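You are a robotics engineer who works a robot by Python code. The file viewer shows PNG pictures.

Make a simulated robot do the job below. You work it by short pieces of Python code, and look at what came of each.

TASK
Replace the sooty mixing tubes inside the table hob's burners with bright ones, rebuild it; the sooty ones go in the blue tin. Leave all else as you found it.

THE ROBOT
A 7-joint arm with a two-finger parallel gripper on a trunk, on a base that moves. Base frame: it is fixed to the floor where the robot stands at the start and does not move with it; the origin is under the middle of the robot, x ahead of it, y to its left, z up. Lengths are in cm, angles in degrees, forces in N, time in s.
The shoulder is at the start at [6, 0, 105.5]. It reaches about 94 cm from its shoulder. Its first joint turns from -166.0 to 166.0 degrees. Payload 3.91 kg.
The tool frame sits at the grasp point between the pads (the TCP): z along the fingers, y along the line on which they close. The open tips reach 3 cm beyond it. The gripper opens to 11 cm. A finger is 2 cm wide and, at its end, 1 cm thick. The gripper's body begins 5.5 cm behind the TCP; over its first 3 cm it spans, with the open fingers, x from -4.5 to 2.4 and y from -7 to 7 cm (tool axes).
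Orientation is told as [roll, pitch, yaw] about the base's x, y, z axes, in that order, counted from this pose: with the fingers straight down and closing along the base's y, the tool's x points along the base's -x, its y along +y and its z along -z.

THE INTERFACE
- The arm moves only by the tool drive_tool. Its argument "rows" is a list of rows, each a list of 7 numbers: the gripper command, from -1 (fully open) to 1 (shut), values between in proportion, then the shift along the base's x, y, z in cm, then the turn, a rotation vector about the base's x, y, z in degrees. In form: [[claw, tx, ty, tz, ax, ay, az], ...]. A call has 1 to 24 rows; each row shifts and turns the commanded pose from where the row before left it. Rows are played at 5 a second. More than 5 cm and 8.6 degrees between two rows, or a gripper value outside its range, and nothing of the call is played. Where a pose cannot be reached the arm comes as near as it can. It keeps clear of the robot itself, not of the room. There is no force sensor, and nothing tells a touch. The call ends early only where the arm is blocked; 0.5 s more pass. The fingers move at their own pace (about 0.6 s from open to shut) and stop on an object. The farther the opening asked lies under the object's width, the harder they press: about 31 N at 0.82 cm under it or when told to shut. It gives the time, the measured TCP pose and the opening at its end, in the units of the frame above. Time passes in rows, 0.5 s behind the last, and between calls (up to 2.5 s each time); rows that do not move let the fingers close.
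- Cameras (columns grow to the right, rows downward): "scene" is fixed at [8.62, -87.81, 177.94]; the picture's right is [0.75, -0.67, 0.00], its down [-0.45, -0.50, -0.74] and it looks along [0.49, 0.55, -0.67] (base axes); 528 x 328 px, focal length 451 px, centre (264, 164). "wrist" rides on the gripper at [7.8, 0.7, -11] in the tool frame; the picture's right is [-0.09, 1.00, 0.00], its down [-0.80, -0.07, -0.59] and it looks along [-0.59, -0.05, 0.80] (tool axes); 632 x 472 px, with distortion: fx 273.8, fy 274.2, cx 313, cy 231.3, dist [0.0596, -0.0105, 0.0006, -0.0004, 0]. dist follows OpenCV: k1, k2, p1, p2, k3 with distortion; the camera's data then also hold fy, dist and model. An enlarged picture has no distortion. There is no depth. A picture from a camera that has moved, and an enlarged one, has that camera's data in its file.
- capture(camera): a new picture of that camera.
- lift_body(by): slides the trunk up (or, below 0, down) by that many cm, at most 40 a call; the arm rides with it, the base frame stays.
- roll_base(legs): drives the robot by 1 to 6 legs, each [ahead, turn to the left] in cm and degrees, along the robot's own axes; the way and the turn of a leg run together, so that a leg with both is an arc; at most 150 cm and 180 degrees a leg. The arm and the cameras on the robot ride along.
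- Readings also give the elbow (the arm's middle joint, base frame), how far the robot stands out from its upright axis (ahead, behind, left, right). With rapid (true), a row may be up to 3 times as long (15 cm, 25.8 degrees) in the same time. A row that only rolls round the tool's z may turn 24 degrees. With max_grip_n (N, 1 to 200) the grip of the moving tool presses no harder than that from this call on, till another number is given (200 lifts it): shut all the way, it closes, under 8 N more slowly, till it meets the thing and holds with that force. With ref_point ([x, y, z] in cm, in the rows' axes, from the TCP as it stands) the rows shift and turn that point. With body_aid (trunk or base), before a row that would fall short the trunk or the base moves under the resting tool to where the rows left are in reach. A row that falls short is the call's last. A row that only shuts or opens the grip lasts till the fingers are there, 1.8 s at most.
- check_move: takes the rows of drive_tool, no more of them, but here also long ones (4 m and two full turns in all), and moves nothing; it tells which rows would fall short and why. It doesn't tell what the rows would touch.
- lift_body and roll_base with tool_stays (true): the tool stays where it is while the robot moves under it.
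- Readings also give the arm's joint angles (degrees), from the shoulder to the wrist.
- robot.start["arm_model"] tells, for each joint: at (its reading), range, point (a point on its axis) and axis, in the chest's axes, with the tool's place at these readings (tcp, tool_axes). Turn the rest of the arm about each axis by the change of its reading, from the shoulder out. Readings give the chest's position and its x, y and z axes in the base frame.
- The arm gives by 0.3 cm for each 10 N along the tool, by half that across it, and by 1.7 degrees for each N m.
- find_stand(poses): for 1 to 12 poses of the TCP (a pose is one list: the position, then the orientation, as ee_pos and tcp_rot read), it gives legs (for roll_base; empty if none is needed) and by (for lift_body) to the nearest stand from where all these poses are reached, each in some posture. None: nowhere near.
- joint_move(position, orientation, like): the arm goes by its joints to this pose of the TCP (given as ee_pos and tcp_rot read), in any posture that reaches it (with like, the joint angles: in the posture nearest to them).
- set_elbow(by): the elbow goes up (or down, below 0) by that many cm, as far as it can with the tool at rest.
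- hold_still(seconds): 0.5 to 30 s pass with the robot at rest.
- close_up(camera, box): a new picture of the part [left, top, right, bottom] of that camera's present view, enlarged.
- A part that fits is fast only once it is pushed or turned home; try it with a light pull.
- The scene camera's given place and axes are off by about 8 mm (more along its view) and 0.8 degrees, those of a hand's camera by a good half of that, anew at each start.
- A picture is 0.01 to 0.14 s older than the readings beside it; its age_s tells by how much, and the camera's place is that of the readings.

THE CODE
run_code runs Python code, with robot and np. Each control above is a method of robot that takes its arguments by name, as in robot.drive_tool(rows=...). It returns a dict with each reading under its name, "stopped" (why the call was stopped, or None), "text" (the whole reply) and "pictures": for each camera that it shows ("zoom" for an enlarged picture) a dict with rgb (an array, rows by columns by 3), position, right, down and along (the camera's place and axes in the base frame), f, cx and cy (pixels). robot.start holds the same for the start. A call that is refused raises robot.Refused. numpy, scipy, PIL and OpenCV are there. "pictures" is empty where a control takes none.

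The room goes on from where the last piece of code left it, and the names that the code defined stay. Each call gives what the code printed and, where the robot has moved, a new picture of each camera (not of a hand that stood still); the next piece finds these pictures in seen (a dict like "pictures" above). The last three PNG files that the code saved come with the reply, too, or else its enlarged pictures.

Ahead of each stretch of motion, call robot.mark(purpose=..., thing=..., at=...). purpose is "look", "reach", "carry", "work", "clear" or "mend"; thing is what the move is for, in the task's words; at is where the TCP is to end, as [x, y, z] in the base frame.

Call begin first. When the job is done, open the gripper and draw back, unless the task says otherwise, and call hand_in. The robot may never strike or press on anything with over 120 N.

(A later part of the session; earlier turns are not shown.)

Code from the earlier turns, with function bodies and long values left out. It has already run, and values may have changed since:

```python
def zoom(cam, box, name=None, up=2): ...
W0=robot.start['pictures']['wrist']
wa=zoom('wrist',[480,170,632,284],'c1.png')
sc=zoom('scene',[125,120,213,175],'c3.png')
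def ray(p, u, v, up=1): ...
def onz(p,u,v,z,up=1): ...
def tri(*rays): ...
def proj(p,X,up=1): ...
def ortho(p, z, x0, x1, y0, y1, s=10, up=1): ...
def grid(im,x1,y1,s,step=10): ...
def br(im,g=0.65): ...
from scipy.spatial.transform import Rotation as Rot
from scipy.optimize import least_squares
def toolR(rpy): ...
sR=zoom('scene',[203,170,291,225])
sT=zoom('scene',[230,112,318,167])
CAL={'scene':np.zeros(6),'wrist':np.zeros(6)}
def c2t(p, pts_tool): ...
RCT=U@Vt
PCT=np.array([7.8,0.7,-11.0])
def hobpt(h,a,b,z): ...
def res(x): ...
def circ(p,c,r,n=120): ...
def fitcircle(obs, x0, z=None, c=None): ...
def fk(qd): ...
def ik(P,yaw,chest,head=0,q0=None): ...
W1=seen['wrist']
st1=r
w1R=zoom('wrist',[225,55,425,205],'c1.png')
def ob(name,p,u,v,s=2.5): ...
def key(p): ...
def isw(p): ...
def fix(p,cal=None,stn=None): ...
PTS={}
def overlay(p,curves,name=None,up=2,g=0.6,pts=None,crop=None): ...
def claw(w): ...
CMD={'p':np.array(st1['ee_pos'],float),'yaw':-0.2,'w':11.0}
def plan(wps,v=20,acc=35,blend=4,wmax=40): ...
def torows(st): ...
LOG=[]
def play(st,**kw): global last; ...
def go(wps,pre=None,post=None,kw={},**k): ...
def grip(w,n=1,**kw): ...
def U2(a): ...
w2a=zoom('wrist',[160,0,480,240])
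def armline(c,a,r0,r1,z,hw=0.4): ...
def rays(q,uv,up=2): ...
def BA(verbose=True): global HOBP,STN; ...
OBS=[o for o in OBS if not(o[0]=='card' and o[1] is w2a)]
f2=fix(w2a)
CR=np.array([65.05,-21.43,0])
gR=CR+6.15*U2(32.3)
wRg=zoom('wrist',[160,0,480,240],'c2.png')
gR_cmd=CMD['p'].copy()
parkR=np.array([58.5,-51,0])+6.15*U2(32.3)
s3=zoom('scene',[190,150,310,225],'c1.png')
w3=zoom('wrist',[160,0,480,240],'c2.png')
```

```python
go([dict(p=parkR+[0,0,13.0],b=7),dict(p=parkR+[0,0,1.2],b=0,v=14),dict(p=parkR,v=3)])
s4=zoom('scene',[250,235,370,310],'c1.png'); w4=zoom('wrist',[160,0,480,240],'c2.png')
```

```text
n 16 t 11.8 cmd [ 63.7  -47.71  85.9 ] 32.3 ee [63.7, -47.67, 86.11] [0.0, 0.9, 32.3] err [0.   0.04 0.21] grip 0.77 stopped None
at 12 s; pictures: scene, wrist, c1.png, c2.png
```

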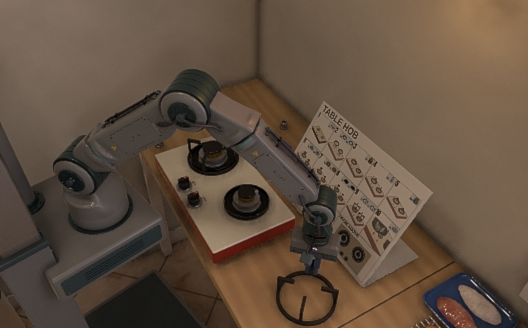

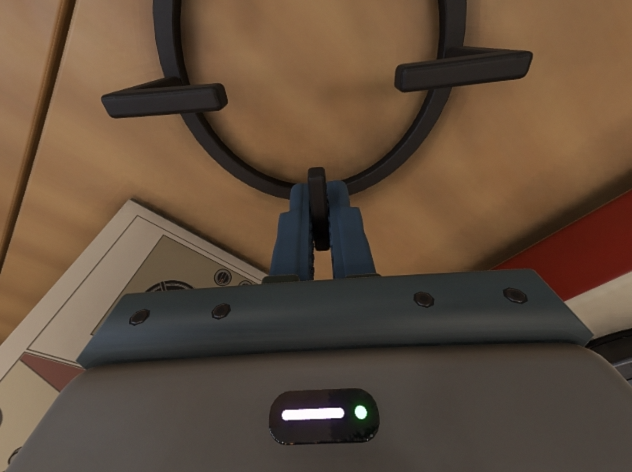

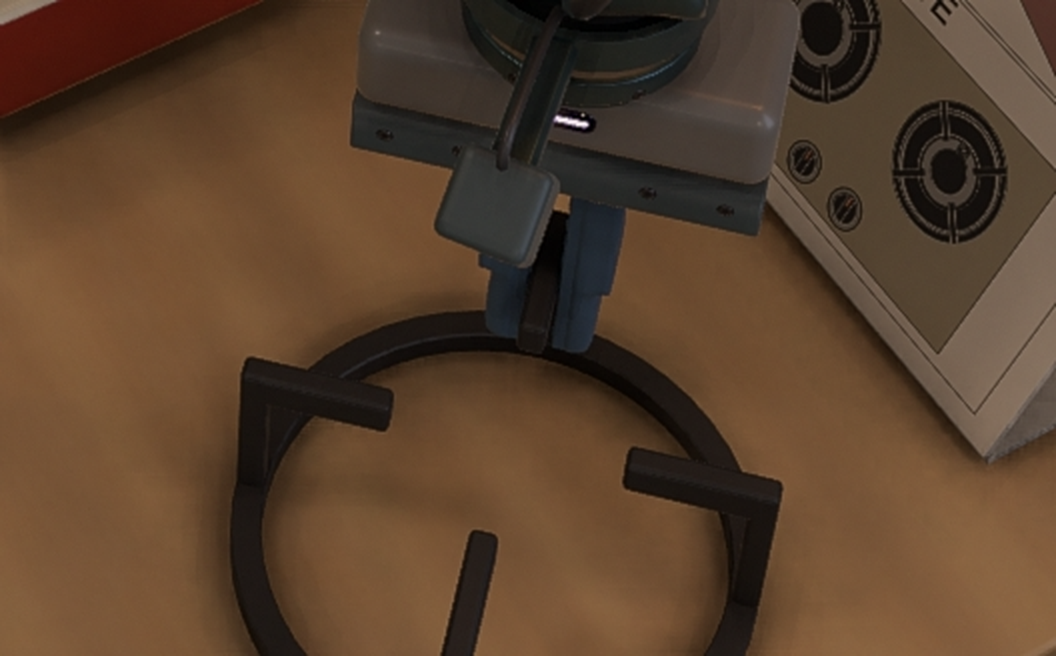

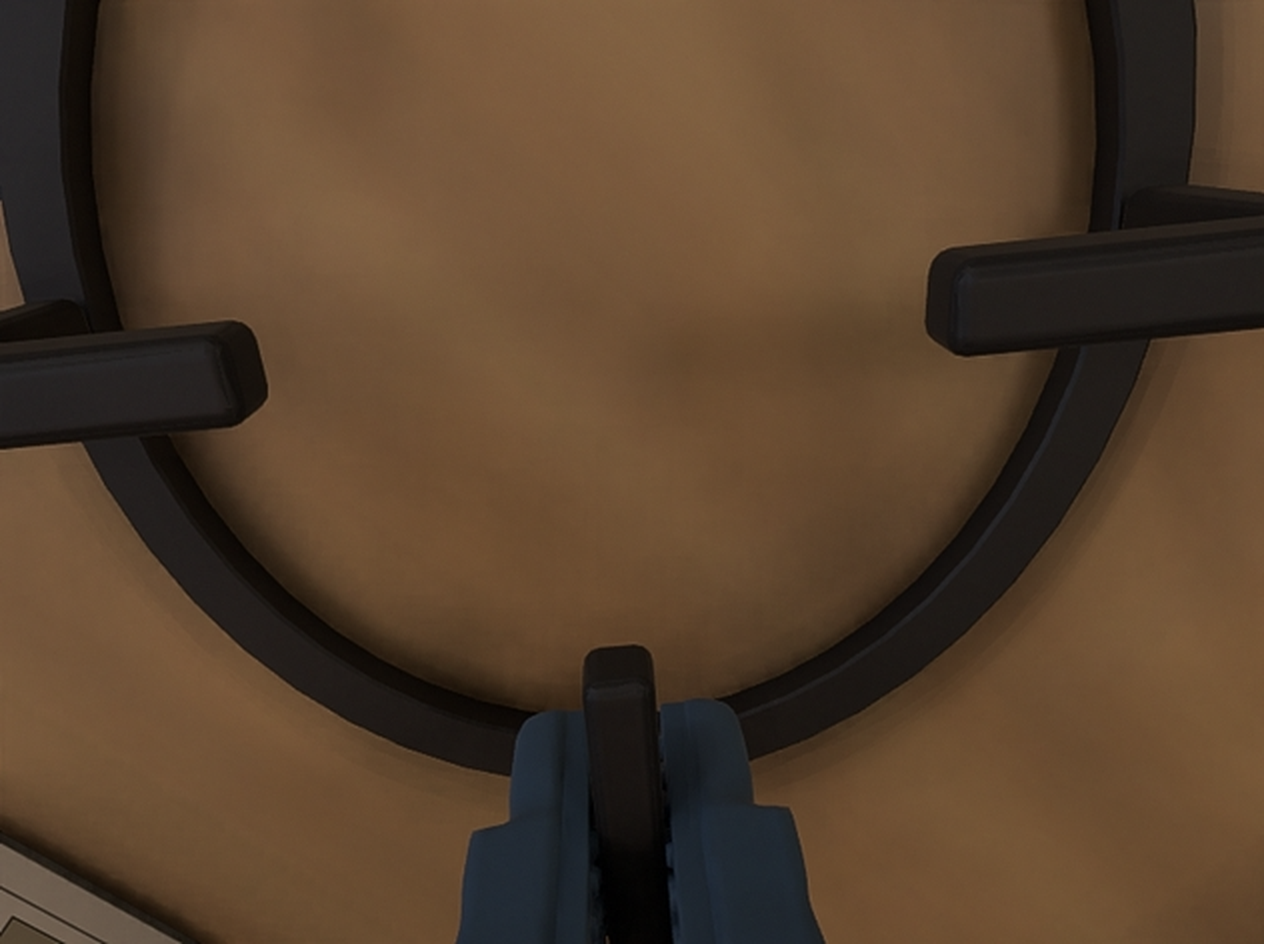

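```python
print(last['text'])
parkR_cmd=CMD['p'].copy()
print('baseR bot',fitcircle([(sR,[(385,415),(470,461),(530,467),(620,443),(672,378)],2)],[88,3],c=CR[:2]))
print('baseR top',fitcircle([(sR,[(365,330),(385,275),(380,378),(470,430),(530,436),(620,412),(678,325)],2)],[88,3],c=CR[:2]))
print('seat top',fitcircle([(sR,[(360,395),(385,452),(470,493),(530,498),(620,478),(675,430),(687,390)],2),(w1R,[(595,281),(500,303),(700,318),(395,480)],2)],[87,3],c=CR[:2]))
print('tray top',fitcircle([(s3,[(297,445),(330,365),(500,298),(660,360),(699,445),(640,540),(500,581),(370,548)],2)],[87,6],c=CR[:2]))
print('tray bot',fitcircle([(s3,[(310,520),(380,585),(500,616),(620,588),(690,510)],2)],[87,6],c=CR[:2]))
s4b=zoom('scene',[226,180,270,220],'c1.png')
```

```text
t: 11.8
ee_pos: [63.7, -47.67, 86.11]
tcp_rot: [0.0, 0.9, 32.3]
grip_width: 0.77
joint angles: [58.3, 45.7, 2.3, 90.8, -3.8, 43.6, -86.4]
elbow: [48.87, -25.62, 129.18]
joints allow a turn about the tool's z of: [300.0, -120.0]
trunk travel left (down, up): [-50.0, 11.0]
robot x, y, heading: [26.71, 0.05, -0.3]
stands out: [42.9, 25.0, 25.8, 53.5]
chest position: [27.04, -0.08, 105.55]
chest axes: [[1.0, -0.0031, -0.0002], [0.0031, 1.0, 0.0002], [0.0002, -0.0002, 1.0]]
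baseR bot (array([ 65.05, -21.43,  87.6 ,   3.59]), np.float64(0.08781629867145879))
baseR top (array([ 65.05, -21.43,  88.62,   3.59]), np.float64(0.06346919502629689))
seat top (array([ 65.05, -21.43,  86.79,   3.84]), np.float64(0.0734892351778349))
tray top (array([ 65.05, -21.43,  87.56,   6.22]), np.float64(0.11396629069872244))
tray bot (array([ 65.05, -21.43,  86.17,   6.32]), np.float64(0.13671210130738576))
at 12 s; pictures: c1.png
```

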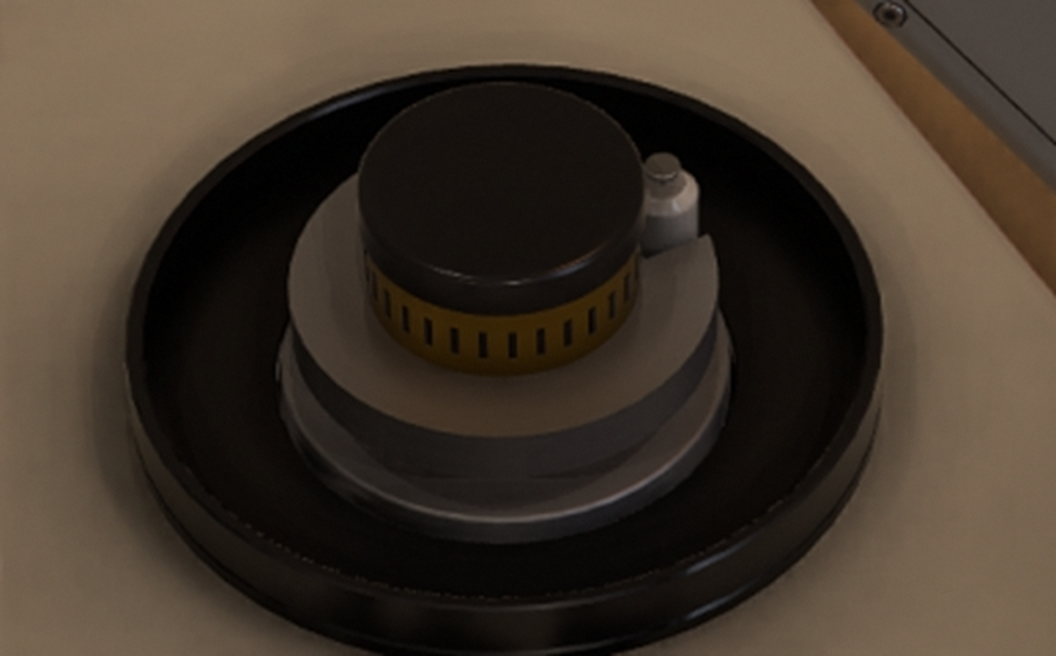

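```python
robot.mark(purpose='clear',thing='pan support of the right burner',at=(parkR+[0,0,5]).tolist())
grip(3.0,1)
HY=-12.75
bR=CR.copy(); bR[2]=90.4
robot.mark(purpose='reach',thing='burner base with its ring and cap, right burner',at=bR.tolist())
go([dict(p=parkR+[0,0,4.5],b=0,v=14),dict(p=parkR+[0,0,12],b=7),dict(p=bR+[0,0,8.5],yaw=HY,w=8.8,b=4),dict(p=bR+[0,0,2],v=12,b=0),dict(p=bR,v=5)])
s5=zoom('scene',[203,170,291,225],'c1.png'); w5=zoom('wrist',[180,90,460,300],'c2.png')
```

```text
n 1 t 12.3 cmd [ 63.7  -47.71  85.9 ] 32.3 ee [63.6, -47.65, 85.91] [0.3, 0.0, 32.4] err [-0.1   0.06  0.01] grip 3.02 stopped None
n 18 t 16.3 cmd [ 65.05 -21.43  90.4 ] -12.8 ee [64.89, -21.46, 90.32] [0.0, 0.0, -12.9] err [-0.16 -0.03 -0.08] grip 8.8 stopped None
at 16 s; pictures: scene, wrist, c1.png, c2.png
```

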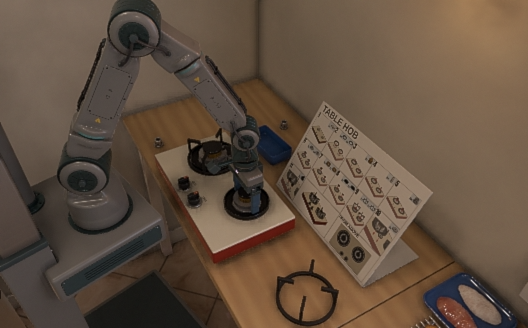

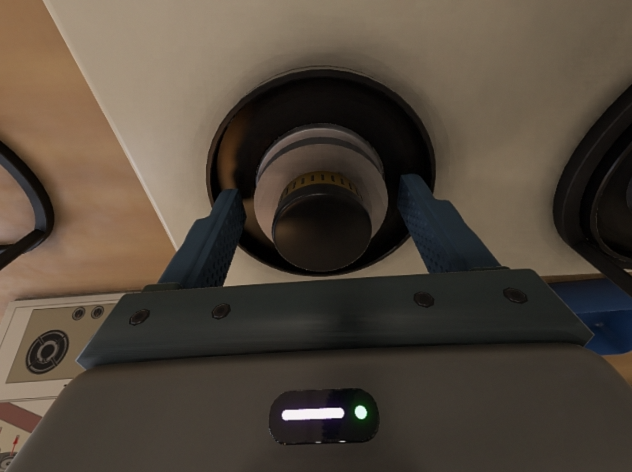

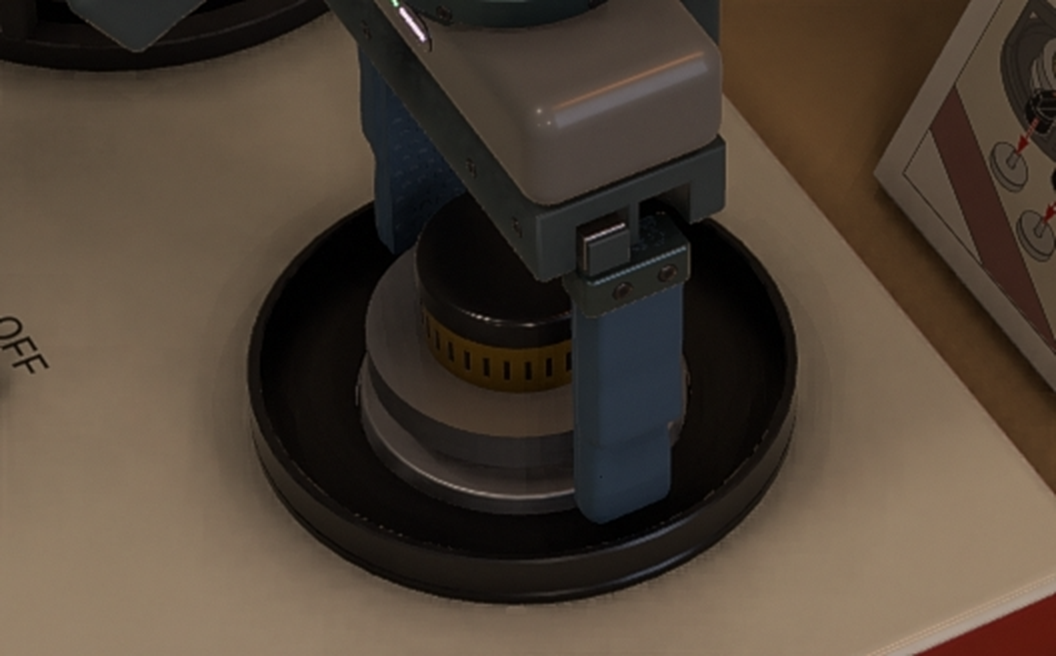

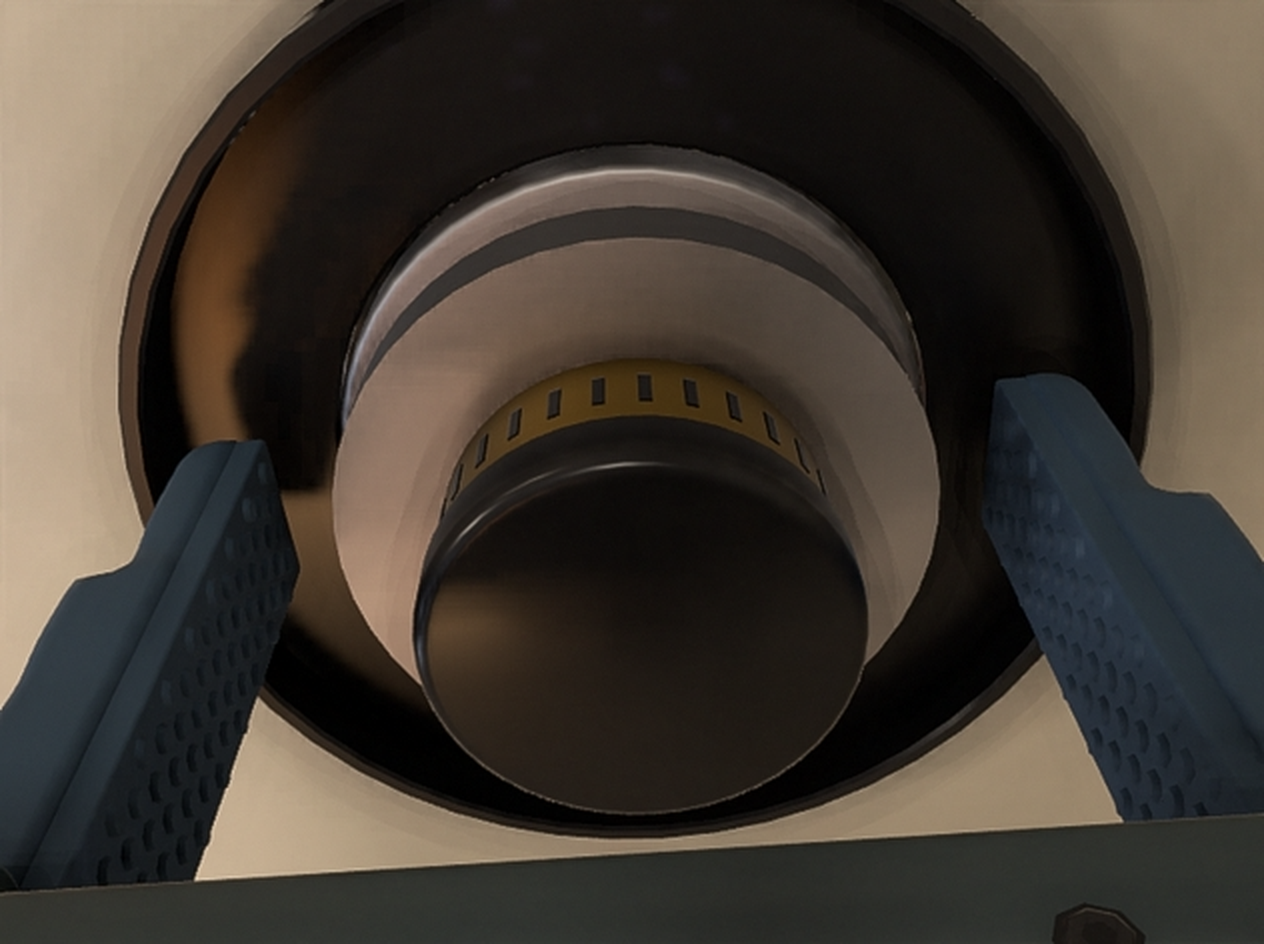

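```python
print('base in this view',fitcircle([(w5,[(333,510),(370,378),(500,268),(640,237),(780,266),(900,370),(939,490),(905,610),(380,640)],2)],[65,-21,3.6],z=88.61), 'tips',c2t(w5,(0,0,3)))
grip(6.0,1); grip(0,1)
bR_cmd=CMD['p'].copy(); bR_ee=np.array(last['ee_pos']); bR_rot=last['tcp_rot']
w5g=zoom('wrist',[180,90,460,300]); s5g=zoom('scene',[203,170,291,225])
assert 6.7<last['grip_width']<7.4
spR=np.array([53.3,-37.7,90.4-6.9])
robot.mark(purpose='carry',thing='burner base with its ring and cap, right burner',at=spR.tolist())
go([dict(p=bR_cmd+[0,0,3],v=4,b=0),dict(p=bR_cmd+[0,0,6],v=8)])
s6=zoom('scene',[203,155,291,225],'c1.png'); w6=zoom('wrist',[180,90,460,300],'c2.png')
```

```text
base in this view (array([ 64.95, -21.35,  88.61,   3.53]), np.float64(0.016341801469602846)) tips [ 64.88 -21.35  87.43]
n 1 t 16.9 cmd [ 65.05 -21.43  90.4 ] -12.8 ee [64.93, -21.44, 90.32] [0.0, 0.0, -12.9] err [-0.12 -0.01 -0.08] grip 7.1 stopped None
n 1 t 17.3 cmd [ 65.05 -21.43  90.4 ] -12.8 ee [64.93, -21.44, 90.32] [0.0, 0.0, -12.9] err [-0.12 -0.01 -0.08] grip 7.1 stopped None
n 7 t 19.2 cmd [ 65.05 -21.43  96.4 ] -12.8 ee [65.05, -21.17, 96.47] [0.1, 0.1, -12.6] err [0.   0.26 0.07] grip 7.1 stopped None
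at 19 s; pictures: scene, wrist, c1.png, c2.png
```

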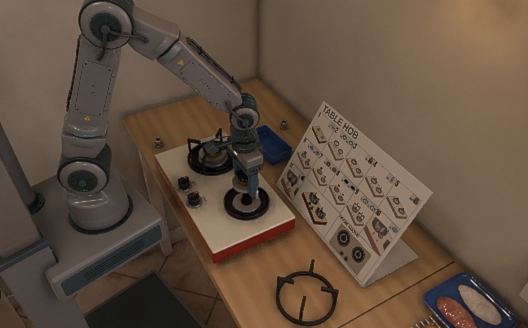

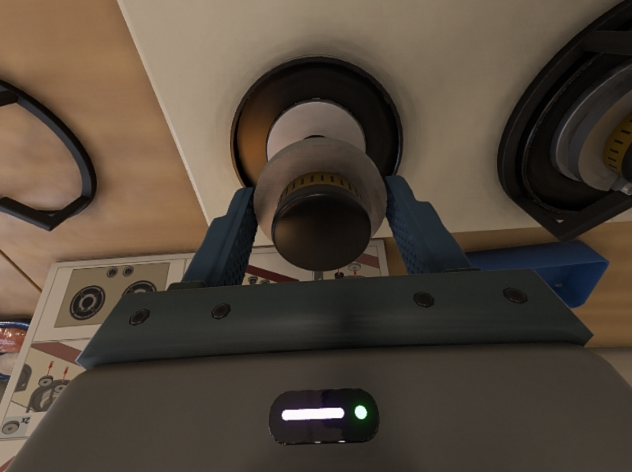

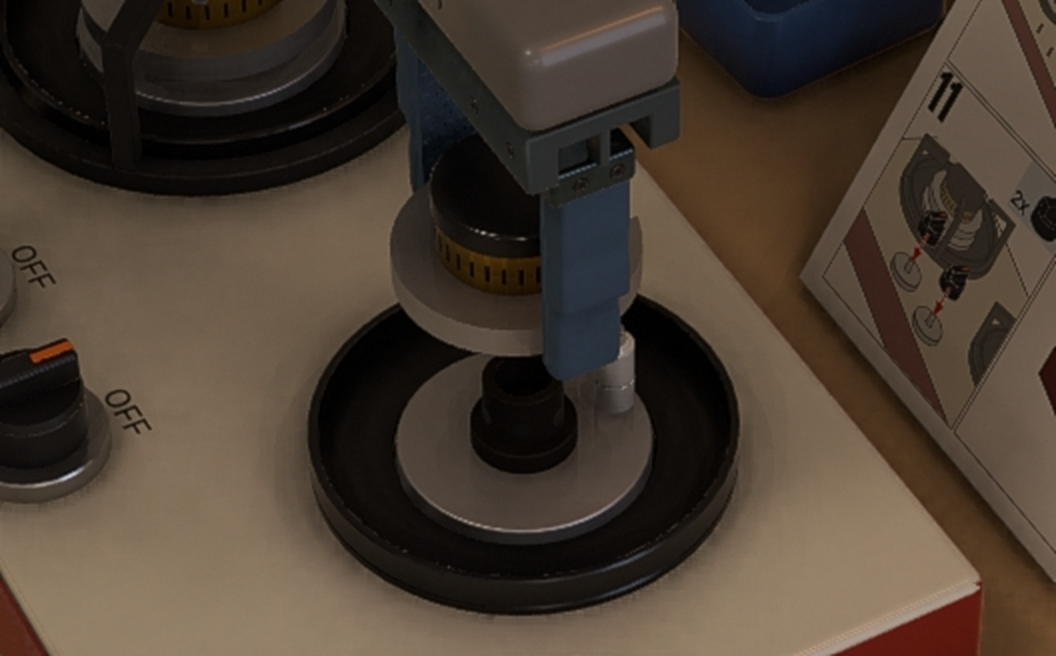

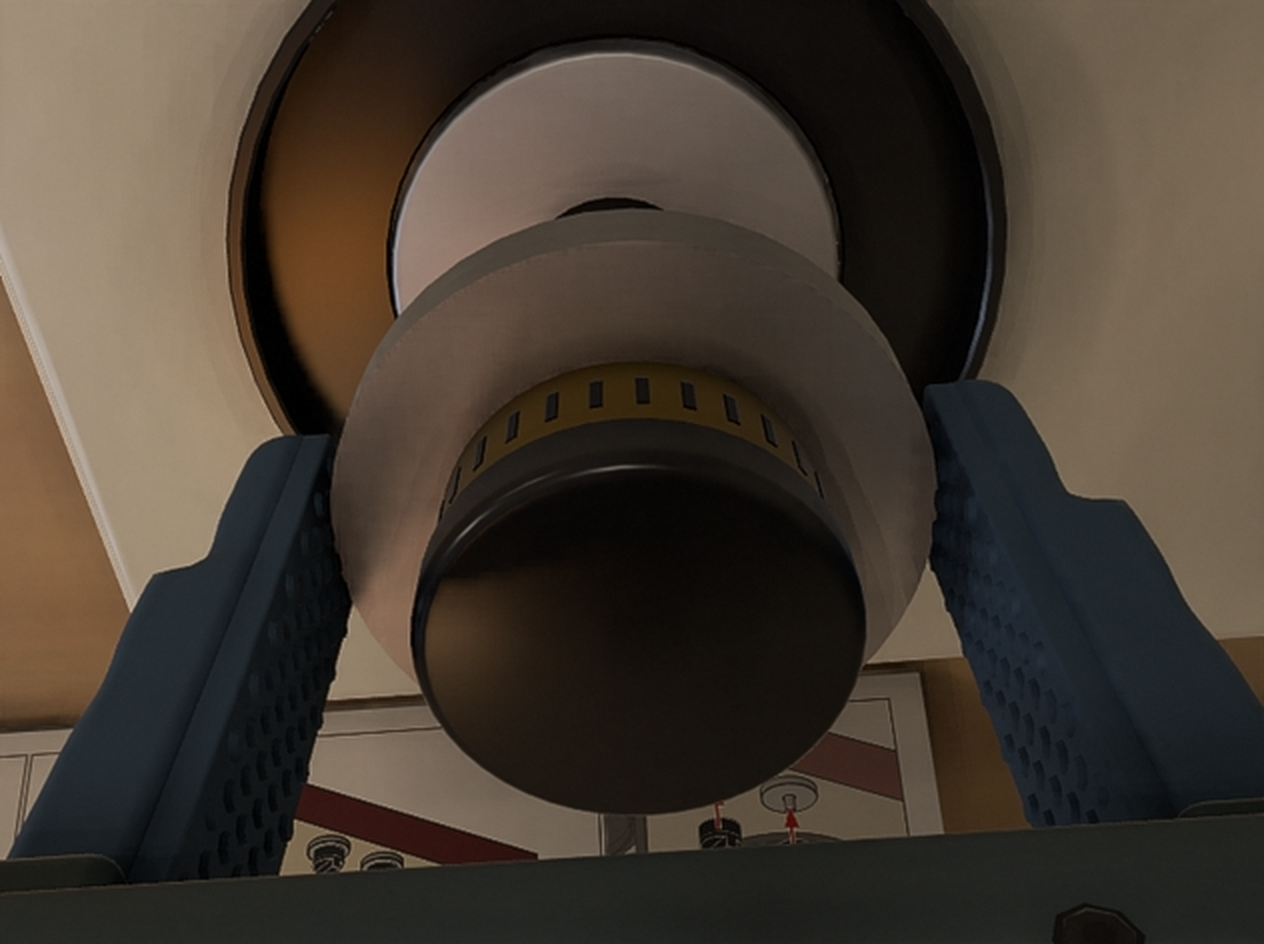

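```python
def camintool(p,ee,rot):
    R=toolR(rot); Rc=np.c_[p['right'],p['down'],p['along']]
    return R.T@(p['position']-np.array(ee)), np.degrees(Rot.from_matrix(R.T@Rc@RCT.T).as_rotvec())
print(camintool(W0,robot.start['ee_pos'],robot.start['tcp_rot'])); print(camintool(W1,st1['ee_pos'],st1['tcp_rot']))
for p,i in ((w2a,0),(wRg,1),(w3,2),(w4,3),(w5,5),(w5g,7),(w6,8)): print(camintool(p,LOG[i][1],LOG[i][2]))
def tool_pic(p):
    # the picture with its camera expressed in the tool frame (calibrated)
    c=CAL['wrist']; q=dict(p); q['position']=PCT+RCT@c[:3]
    R2=RCT@Rot.from_rotvec(np.radians(c[3:])).as_matrix(); q['right'],q['down'],q['along']=R2.T
    return q
def tcirc(p,pts,r=None,z=None,c=None,x0=(0,0,2,2)):
    q=tool_pic(p); d=rays(q,pts)
    free=[i for i in range(4) if not((i<2 and c is not None) or (i==2 and z is not None) or (i==3 and r is not None))]
    base=np.array([*(c if c is not None else x0[:2]),z if z is not None else x0[2],r if r is not None else x0[3]],float)
    def f(x):
        v=base.copy(); v[free]=x; X=q['position']+d*((v[2]-q['position'][2])/d[:,2])[:,None]
        return np.hypot(X[:,0]-v[0],X[:,1]-v[1])-v[3]
    s_=least_squares(f,base[free]); base[free]=s_.x; return base,np.abs(s_.fun).max().round(3)
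t=tcirc(w6,[(331,510),(368,380),(500,271),(640,240),(780,270),(900,378),(936,490),(903,610),(378,640)],r=3.56); print('disc top',t)
print('disc bottom',tcirc(w6,[(400,315),(500,238),(640,209),(780,241),(860,305)],r=3.56,c=t[0][:2]))
s6b=zoom('scene',[226,165,270,210],'c1.png')
```

```text
(array([  7.8 ,   0.81, -11.02]), array([0., 0., 0.]))
(array([  7.86,   0.62, -11.14]), array([ 0.18, -0.05,  0.06]))
(array([  7.82,   0.83, -10.97]), array([ 0.09, -0.11,  0.05]))
(array([  7.84,   0.77, -11.02]), array([ 0.02, -0.16, -0.03]))
(array([  7.71,   0.73, -11.19]), array([ 0.21, -0.01, -0.08]))
(array([  7.73,   0.77, -11.06]), array([ 0.12, -0.01,  0.05]))
(array([  7.82,   0.78, -11.12]), array([-0.03,  0.05, -0.08]))
(array([  7.84,   0.78, -11.12]), array([-0.03,  0.02, -0.08]))
(array([  7.78,   0.7 , -11.05]), array([0.2 , 0.  , 0.25]))
disc top (array([-0.18, -0.01,  1.96,  3.56]), np.float64(0.018))
disc bottom (array([-0.18, -0.01,  2.99,  3.56]), np.float64(0.015))
at 19 s; pictures: c1.png
```

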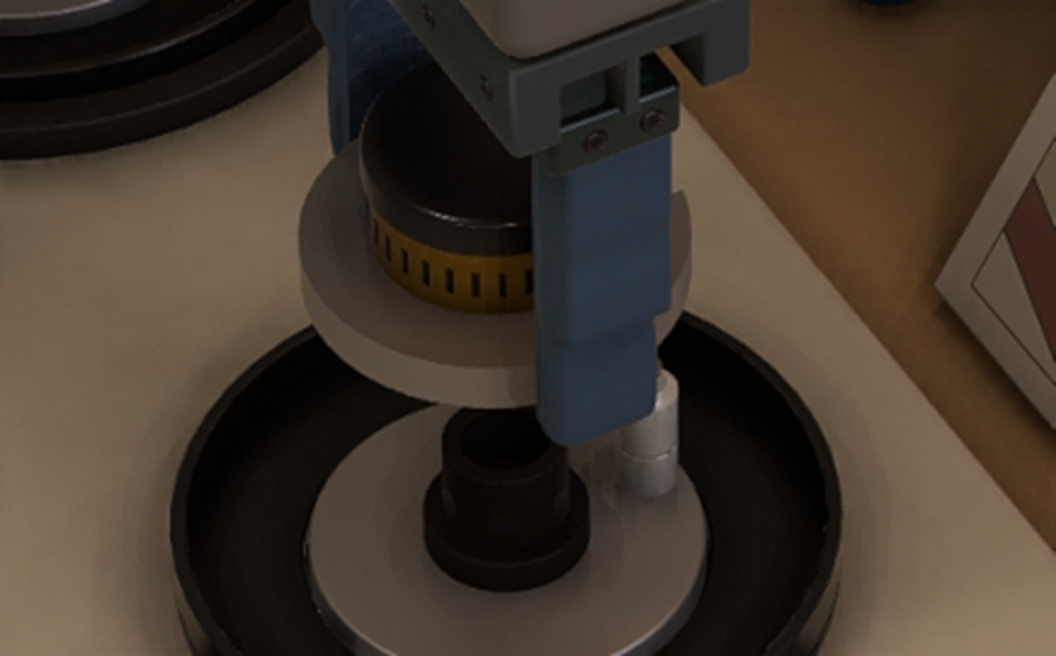

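```python
spR=np.array([53.4,-37.6,82.9])
robot.mark(purpose='carry',thing='burner base with its ring and cap, right burner',at=spR.tolist())
go([dict(p=spR+[0,0,13.5],b=6),dict(p=spR+[0,0,1.2],b=0,v=12),dict(p=spR,v=3)],v=16,acc=28)
s7=zoom('scene',[225,230,313,285],'c1.png'); w7=zoom('wrist',[180,90,460,300],'c2.png'); s7b=zoom('scene',[224,183,268,217],'c3.png')
```

```text
n 15 t 22.4 cmd [ 53.4 -37.6  82.9] -12.8 ee [53.35, -37.54, 82.97] [0.0, 0.0, -12.8] err [-0.05  0.06  0.07] grip 7.1 stopped None
at 22 s; pictures: scene, wrist, c1.png, c2.png, c3.png
```

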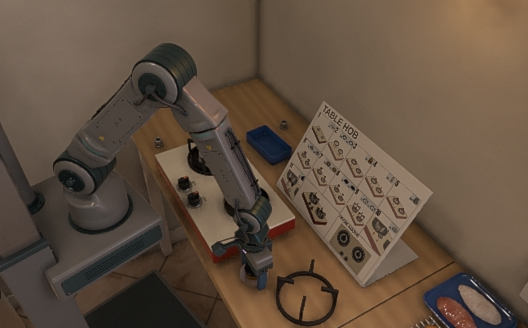

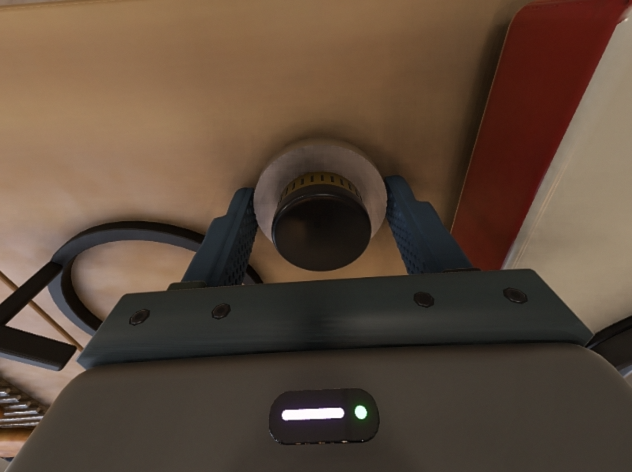

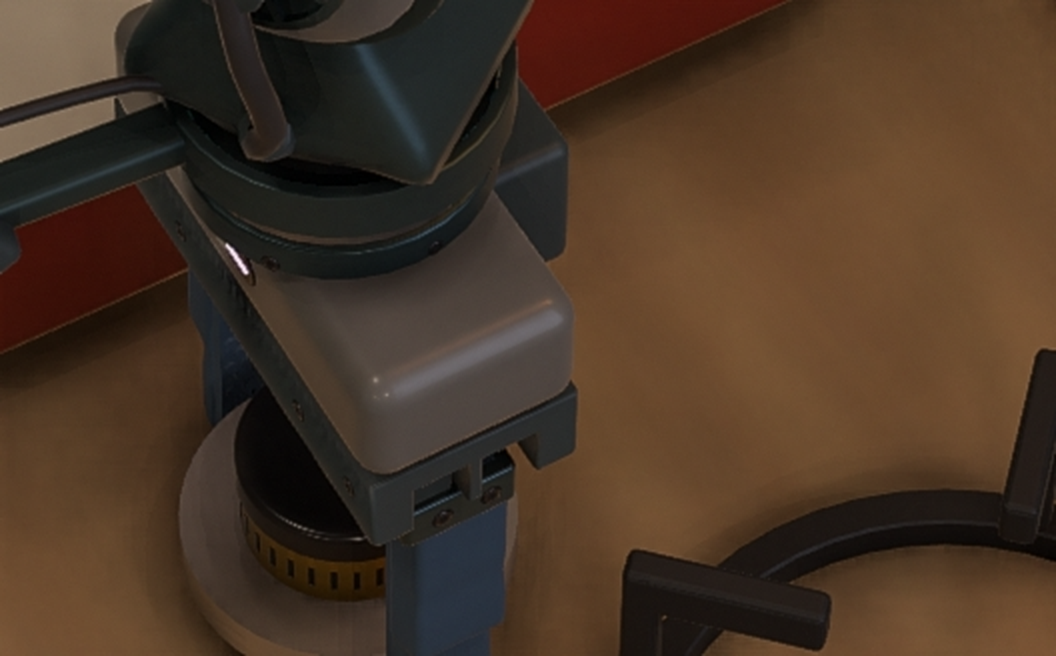

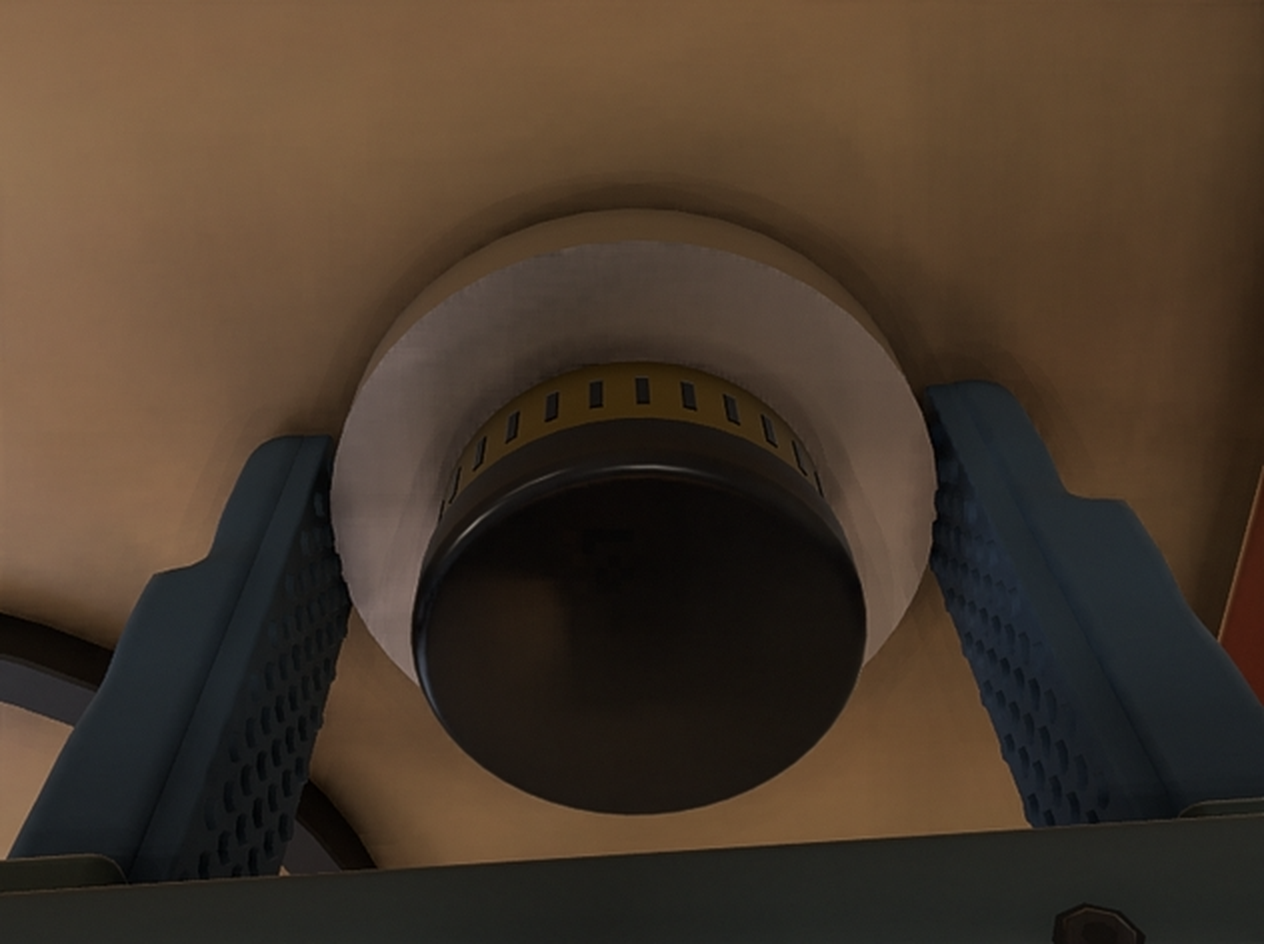

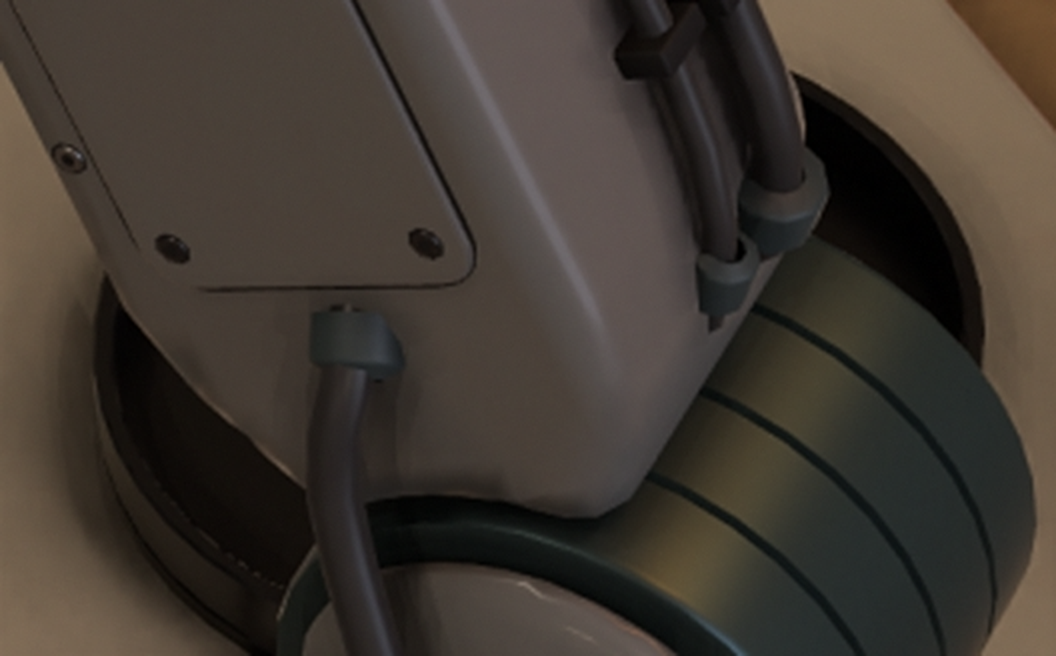

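```python
PCT_old=PCT.copy()
spR_cmd=CMD['p'].copy(); spR_ee=np.array(last['ee_pos'])
robot.mark(purpose='clear',thing='burner base with its ring and cap, right burner',at=(spR+[0,0,5]).tolist())
play([np.r_[CMD['p'],HY,7.3],np.r_[CMD['p'],HY,8.5]])
w7o=zoom('wrist',[180,90,460,300],'c2.png')
tR=CR.copy(); tR[2]=90.85
robot.mark(purpose='reach',thing='sooty mixing tube of the right burner',at=tR.tolist())
go([dict(p=spR+[0,0,4.5],b=0,v=12),dict(p=spR+[0,0,14],b=6,w=8.0),dict(p=tR+[0,0,7],b=3,w=4.2),dict(p=tR+[0,0,3.2],v=10)])
s8=zoom('scene',[214,175,280,220],'c1.png'); w8=zoom('wrist',[240,100,400,220],'c3.png')
```

```text
n 2 t 22.9 cmd [ 53.4 -37.6  82.9] -12.8 ee [53.37, -37.58, 82.97] [0.0, -0.1, -12.8] err [-0.03  0.02  0.07] grip 8.52 stopped None
n 14 t 26.2 cmd [ 65.05 -21.43  94.05] -12.8 ee [65.01, -21.54, 94.11] [0.0, -0.1, -12.8] err [-0.04 -0.11  0.06] grip 4.2 stopped None
at 26 s; pictures: scene, wrist, c2.png, c1.png, c3.png
```

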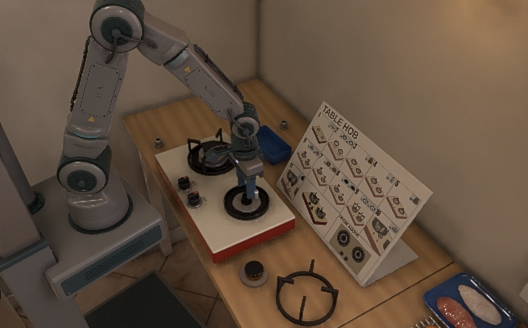

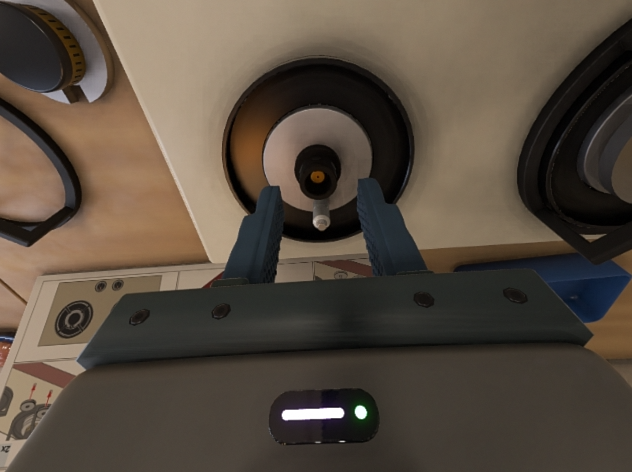

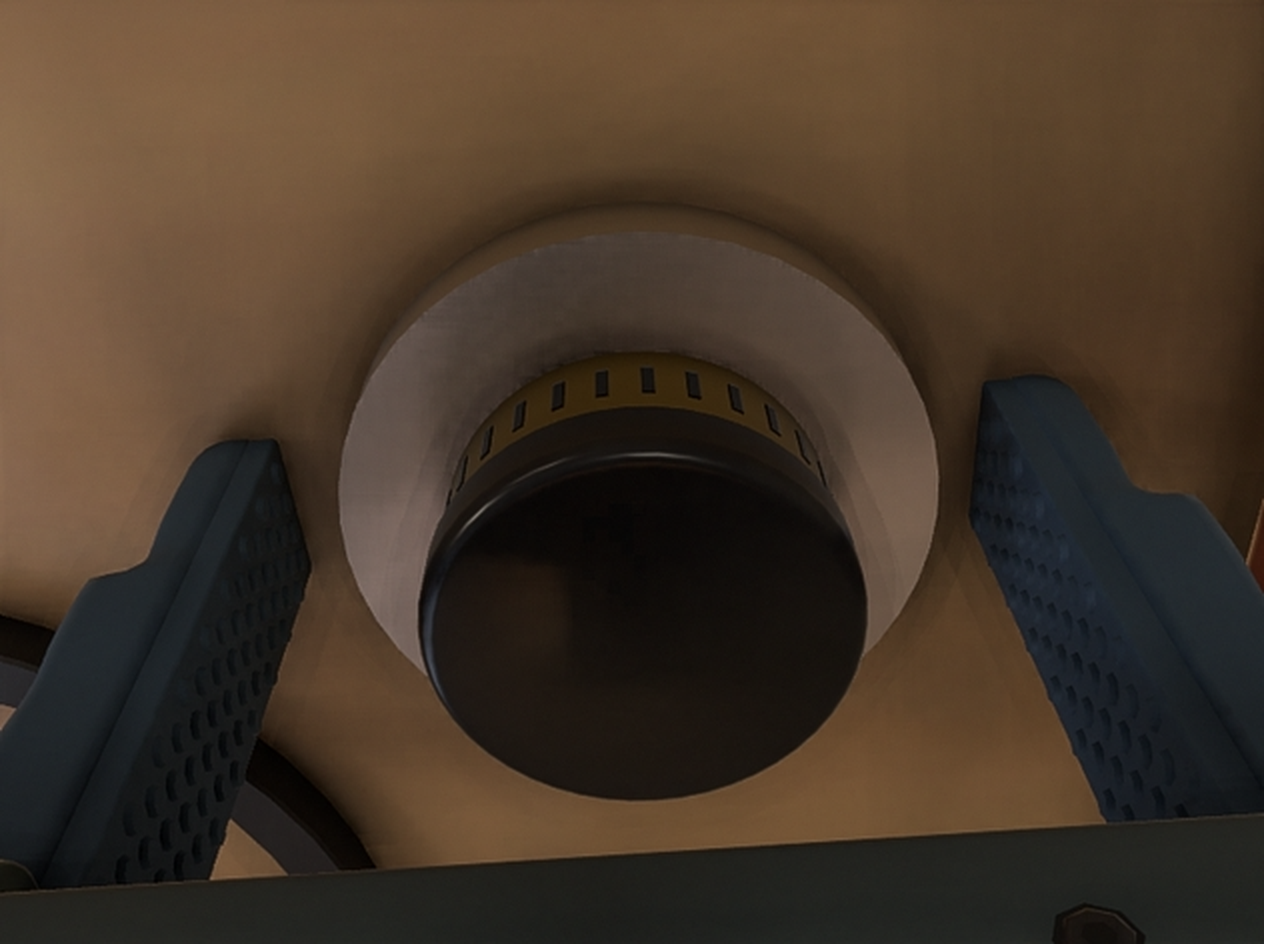

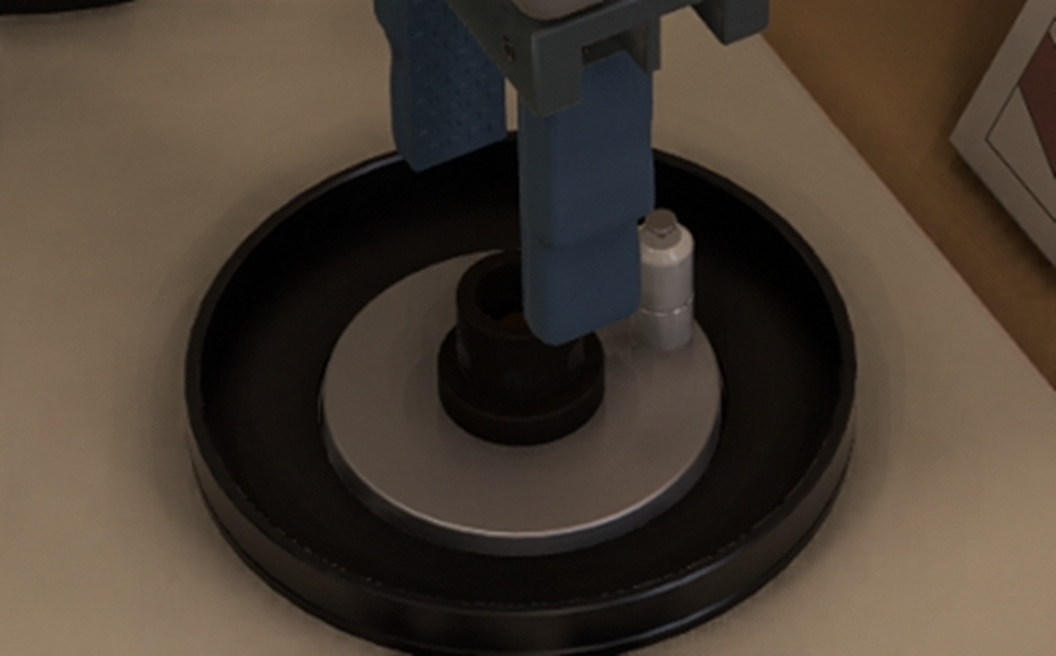

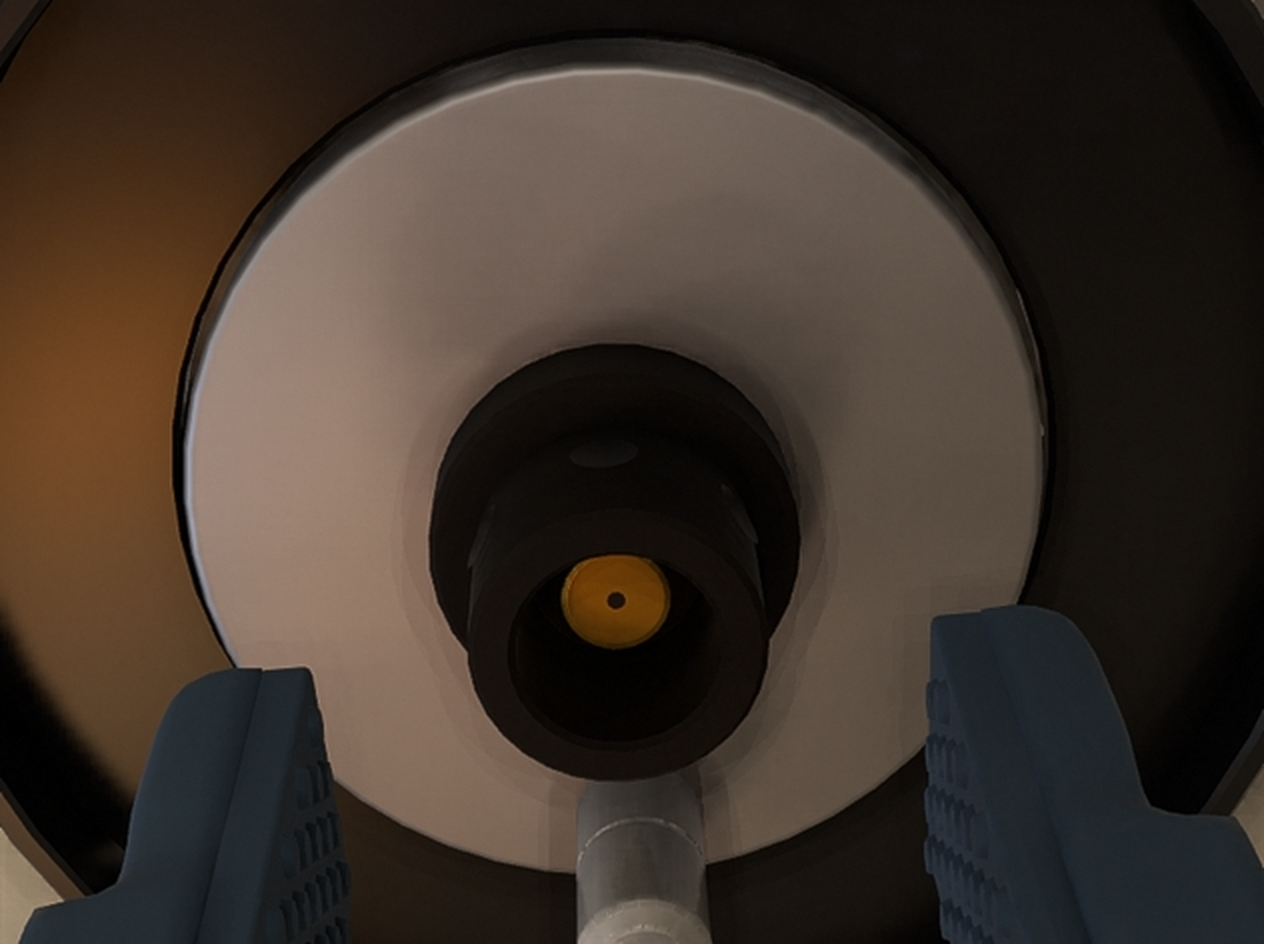

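```python
tt=fitcircle([(w8,[(468,655),(500,738),(615,781),(720,745),(768,650),(700,535),(615,508),(530,538)],2),(s8,[(457,295),(470,265),(505,250),(480,330)],2)],[65,-21,89.4,1.2]); print('tube top',tt)
print('flange bot',fitcircle([(w8,[(440,480),(490,390),(615,343),(720,378),(785,460)],2),(s8,[(440,405),(470,433),(520,444),(575,432),(603,403)],2)],[65,-21,87,1.6]))
print('seat top',fitcircle([(w8,[(188,480),(240,275),(400,120),(615,66),(830,125),(985,280),(1042,460),(850,812),(720,862),(550,871),(400,825)],2),(s8,[(324,400),(370,298),(470,252),(380,492),(520,534),(660,495),(720,400)],2)],[65,-21,87,3.8]))
print('jet', [onz(fix(w8),616,600,z,2) for z in (88,88.3,88.6)], 'tips',c2t(w8,(0,0,3)))
print('tin top',[onz(fix(sT),u,v,83.8,2) for u,v in [(195,250),(422,148),(750,425),(508,548)]])
print('tin bot',[onz(fix(sT),u,v,80,2) for u,v in [(198,355),(510,645),(742,540)]])
print('tube far',onz(fix(sT),648,114,82.45,2))
go([dict(p=tR,v=6,w=3.8)],post=[2.0,0])
tR_ee=np.array(last['ee_pos']); tR_cmd=CMD['p'].copy()
w9=zoom('wrist',[240,130,400,250],'c3.png'); s9=zoom('scene',[214,175,280,220],'c1.png')
```

```text
tube top (array([ 65.2 , -21.4 ,  89.29,   1.21]), np.float64(0.1004617219094146))
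flange bot (array([ 65.16, -21.36,  86.74,   1.54]), np.float64(0.13440101263987048))
seat top (array([ 65.22, -21.38,  86.74,   3.77]), np.float64(0.10888265508209605))
jet [array([ 65.41, -21.44,  88.  ]), array([ 65.27, -21.4 ,  88.3 ]), array([ 65.13, -21.36,  88.6 ])] tips [ 65.19 -21.33  91.15]
tin top [array([87.7 ,  5.17, 83.8 ]), array([95.8 ,  4.44, 83.8 ]), array([ 93.91, -10.89,  83.8 ]), array([ 85.44, -10.22,  83.8 ])]
tin bot [array([87.7 ,  5.14, 80.  ]), array([ 85.79, -10.04,  80.  ]), array([ 93.59, -11.16,  80.  ])]
tube far [103.2    2.53  82.45]
n 6 t 28.3 cmd [ 65.05 -21.43  90.85] -12.8 ee [64.92, -21.51, 90.83] [0.1, 0.0, -12.8] err [-0.13 -0.08 -0.02] grip 2.24 stopped None
at 28 s; pictures: scene, wrist, c3.png, c1.png
```

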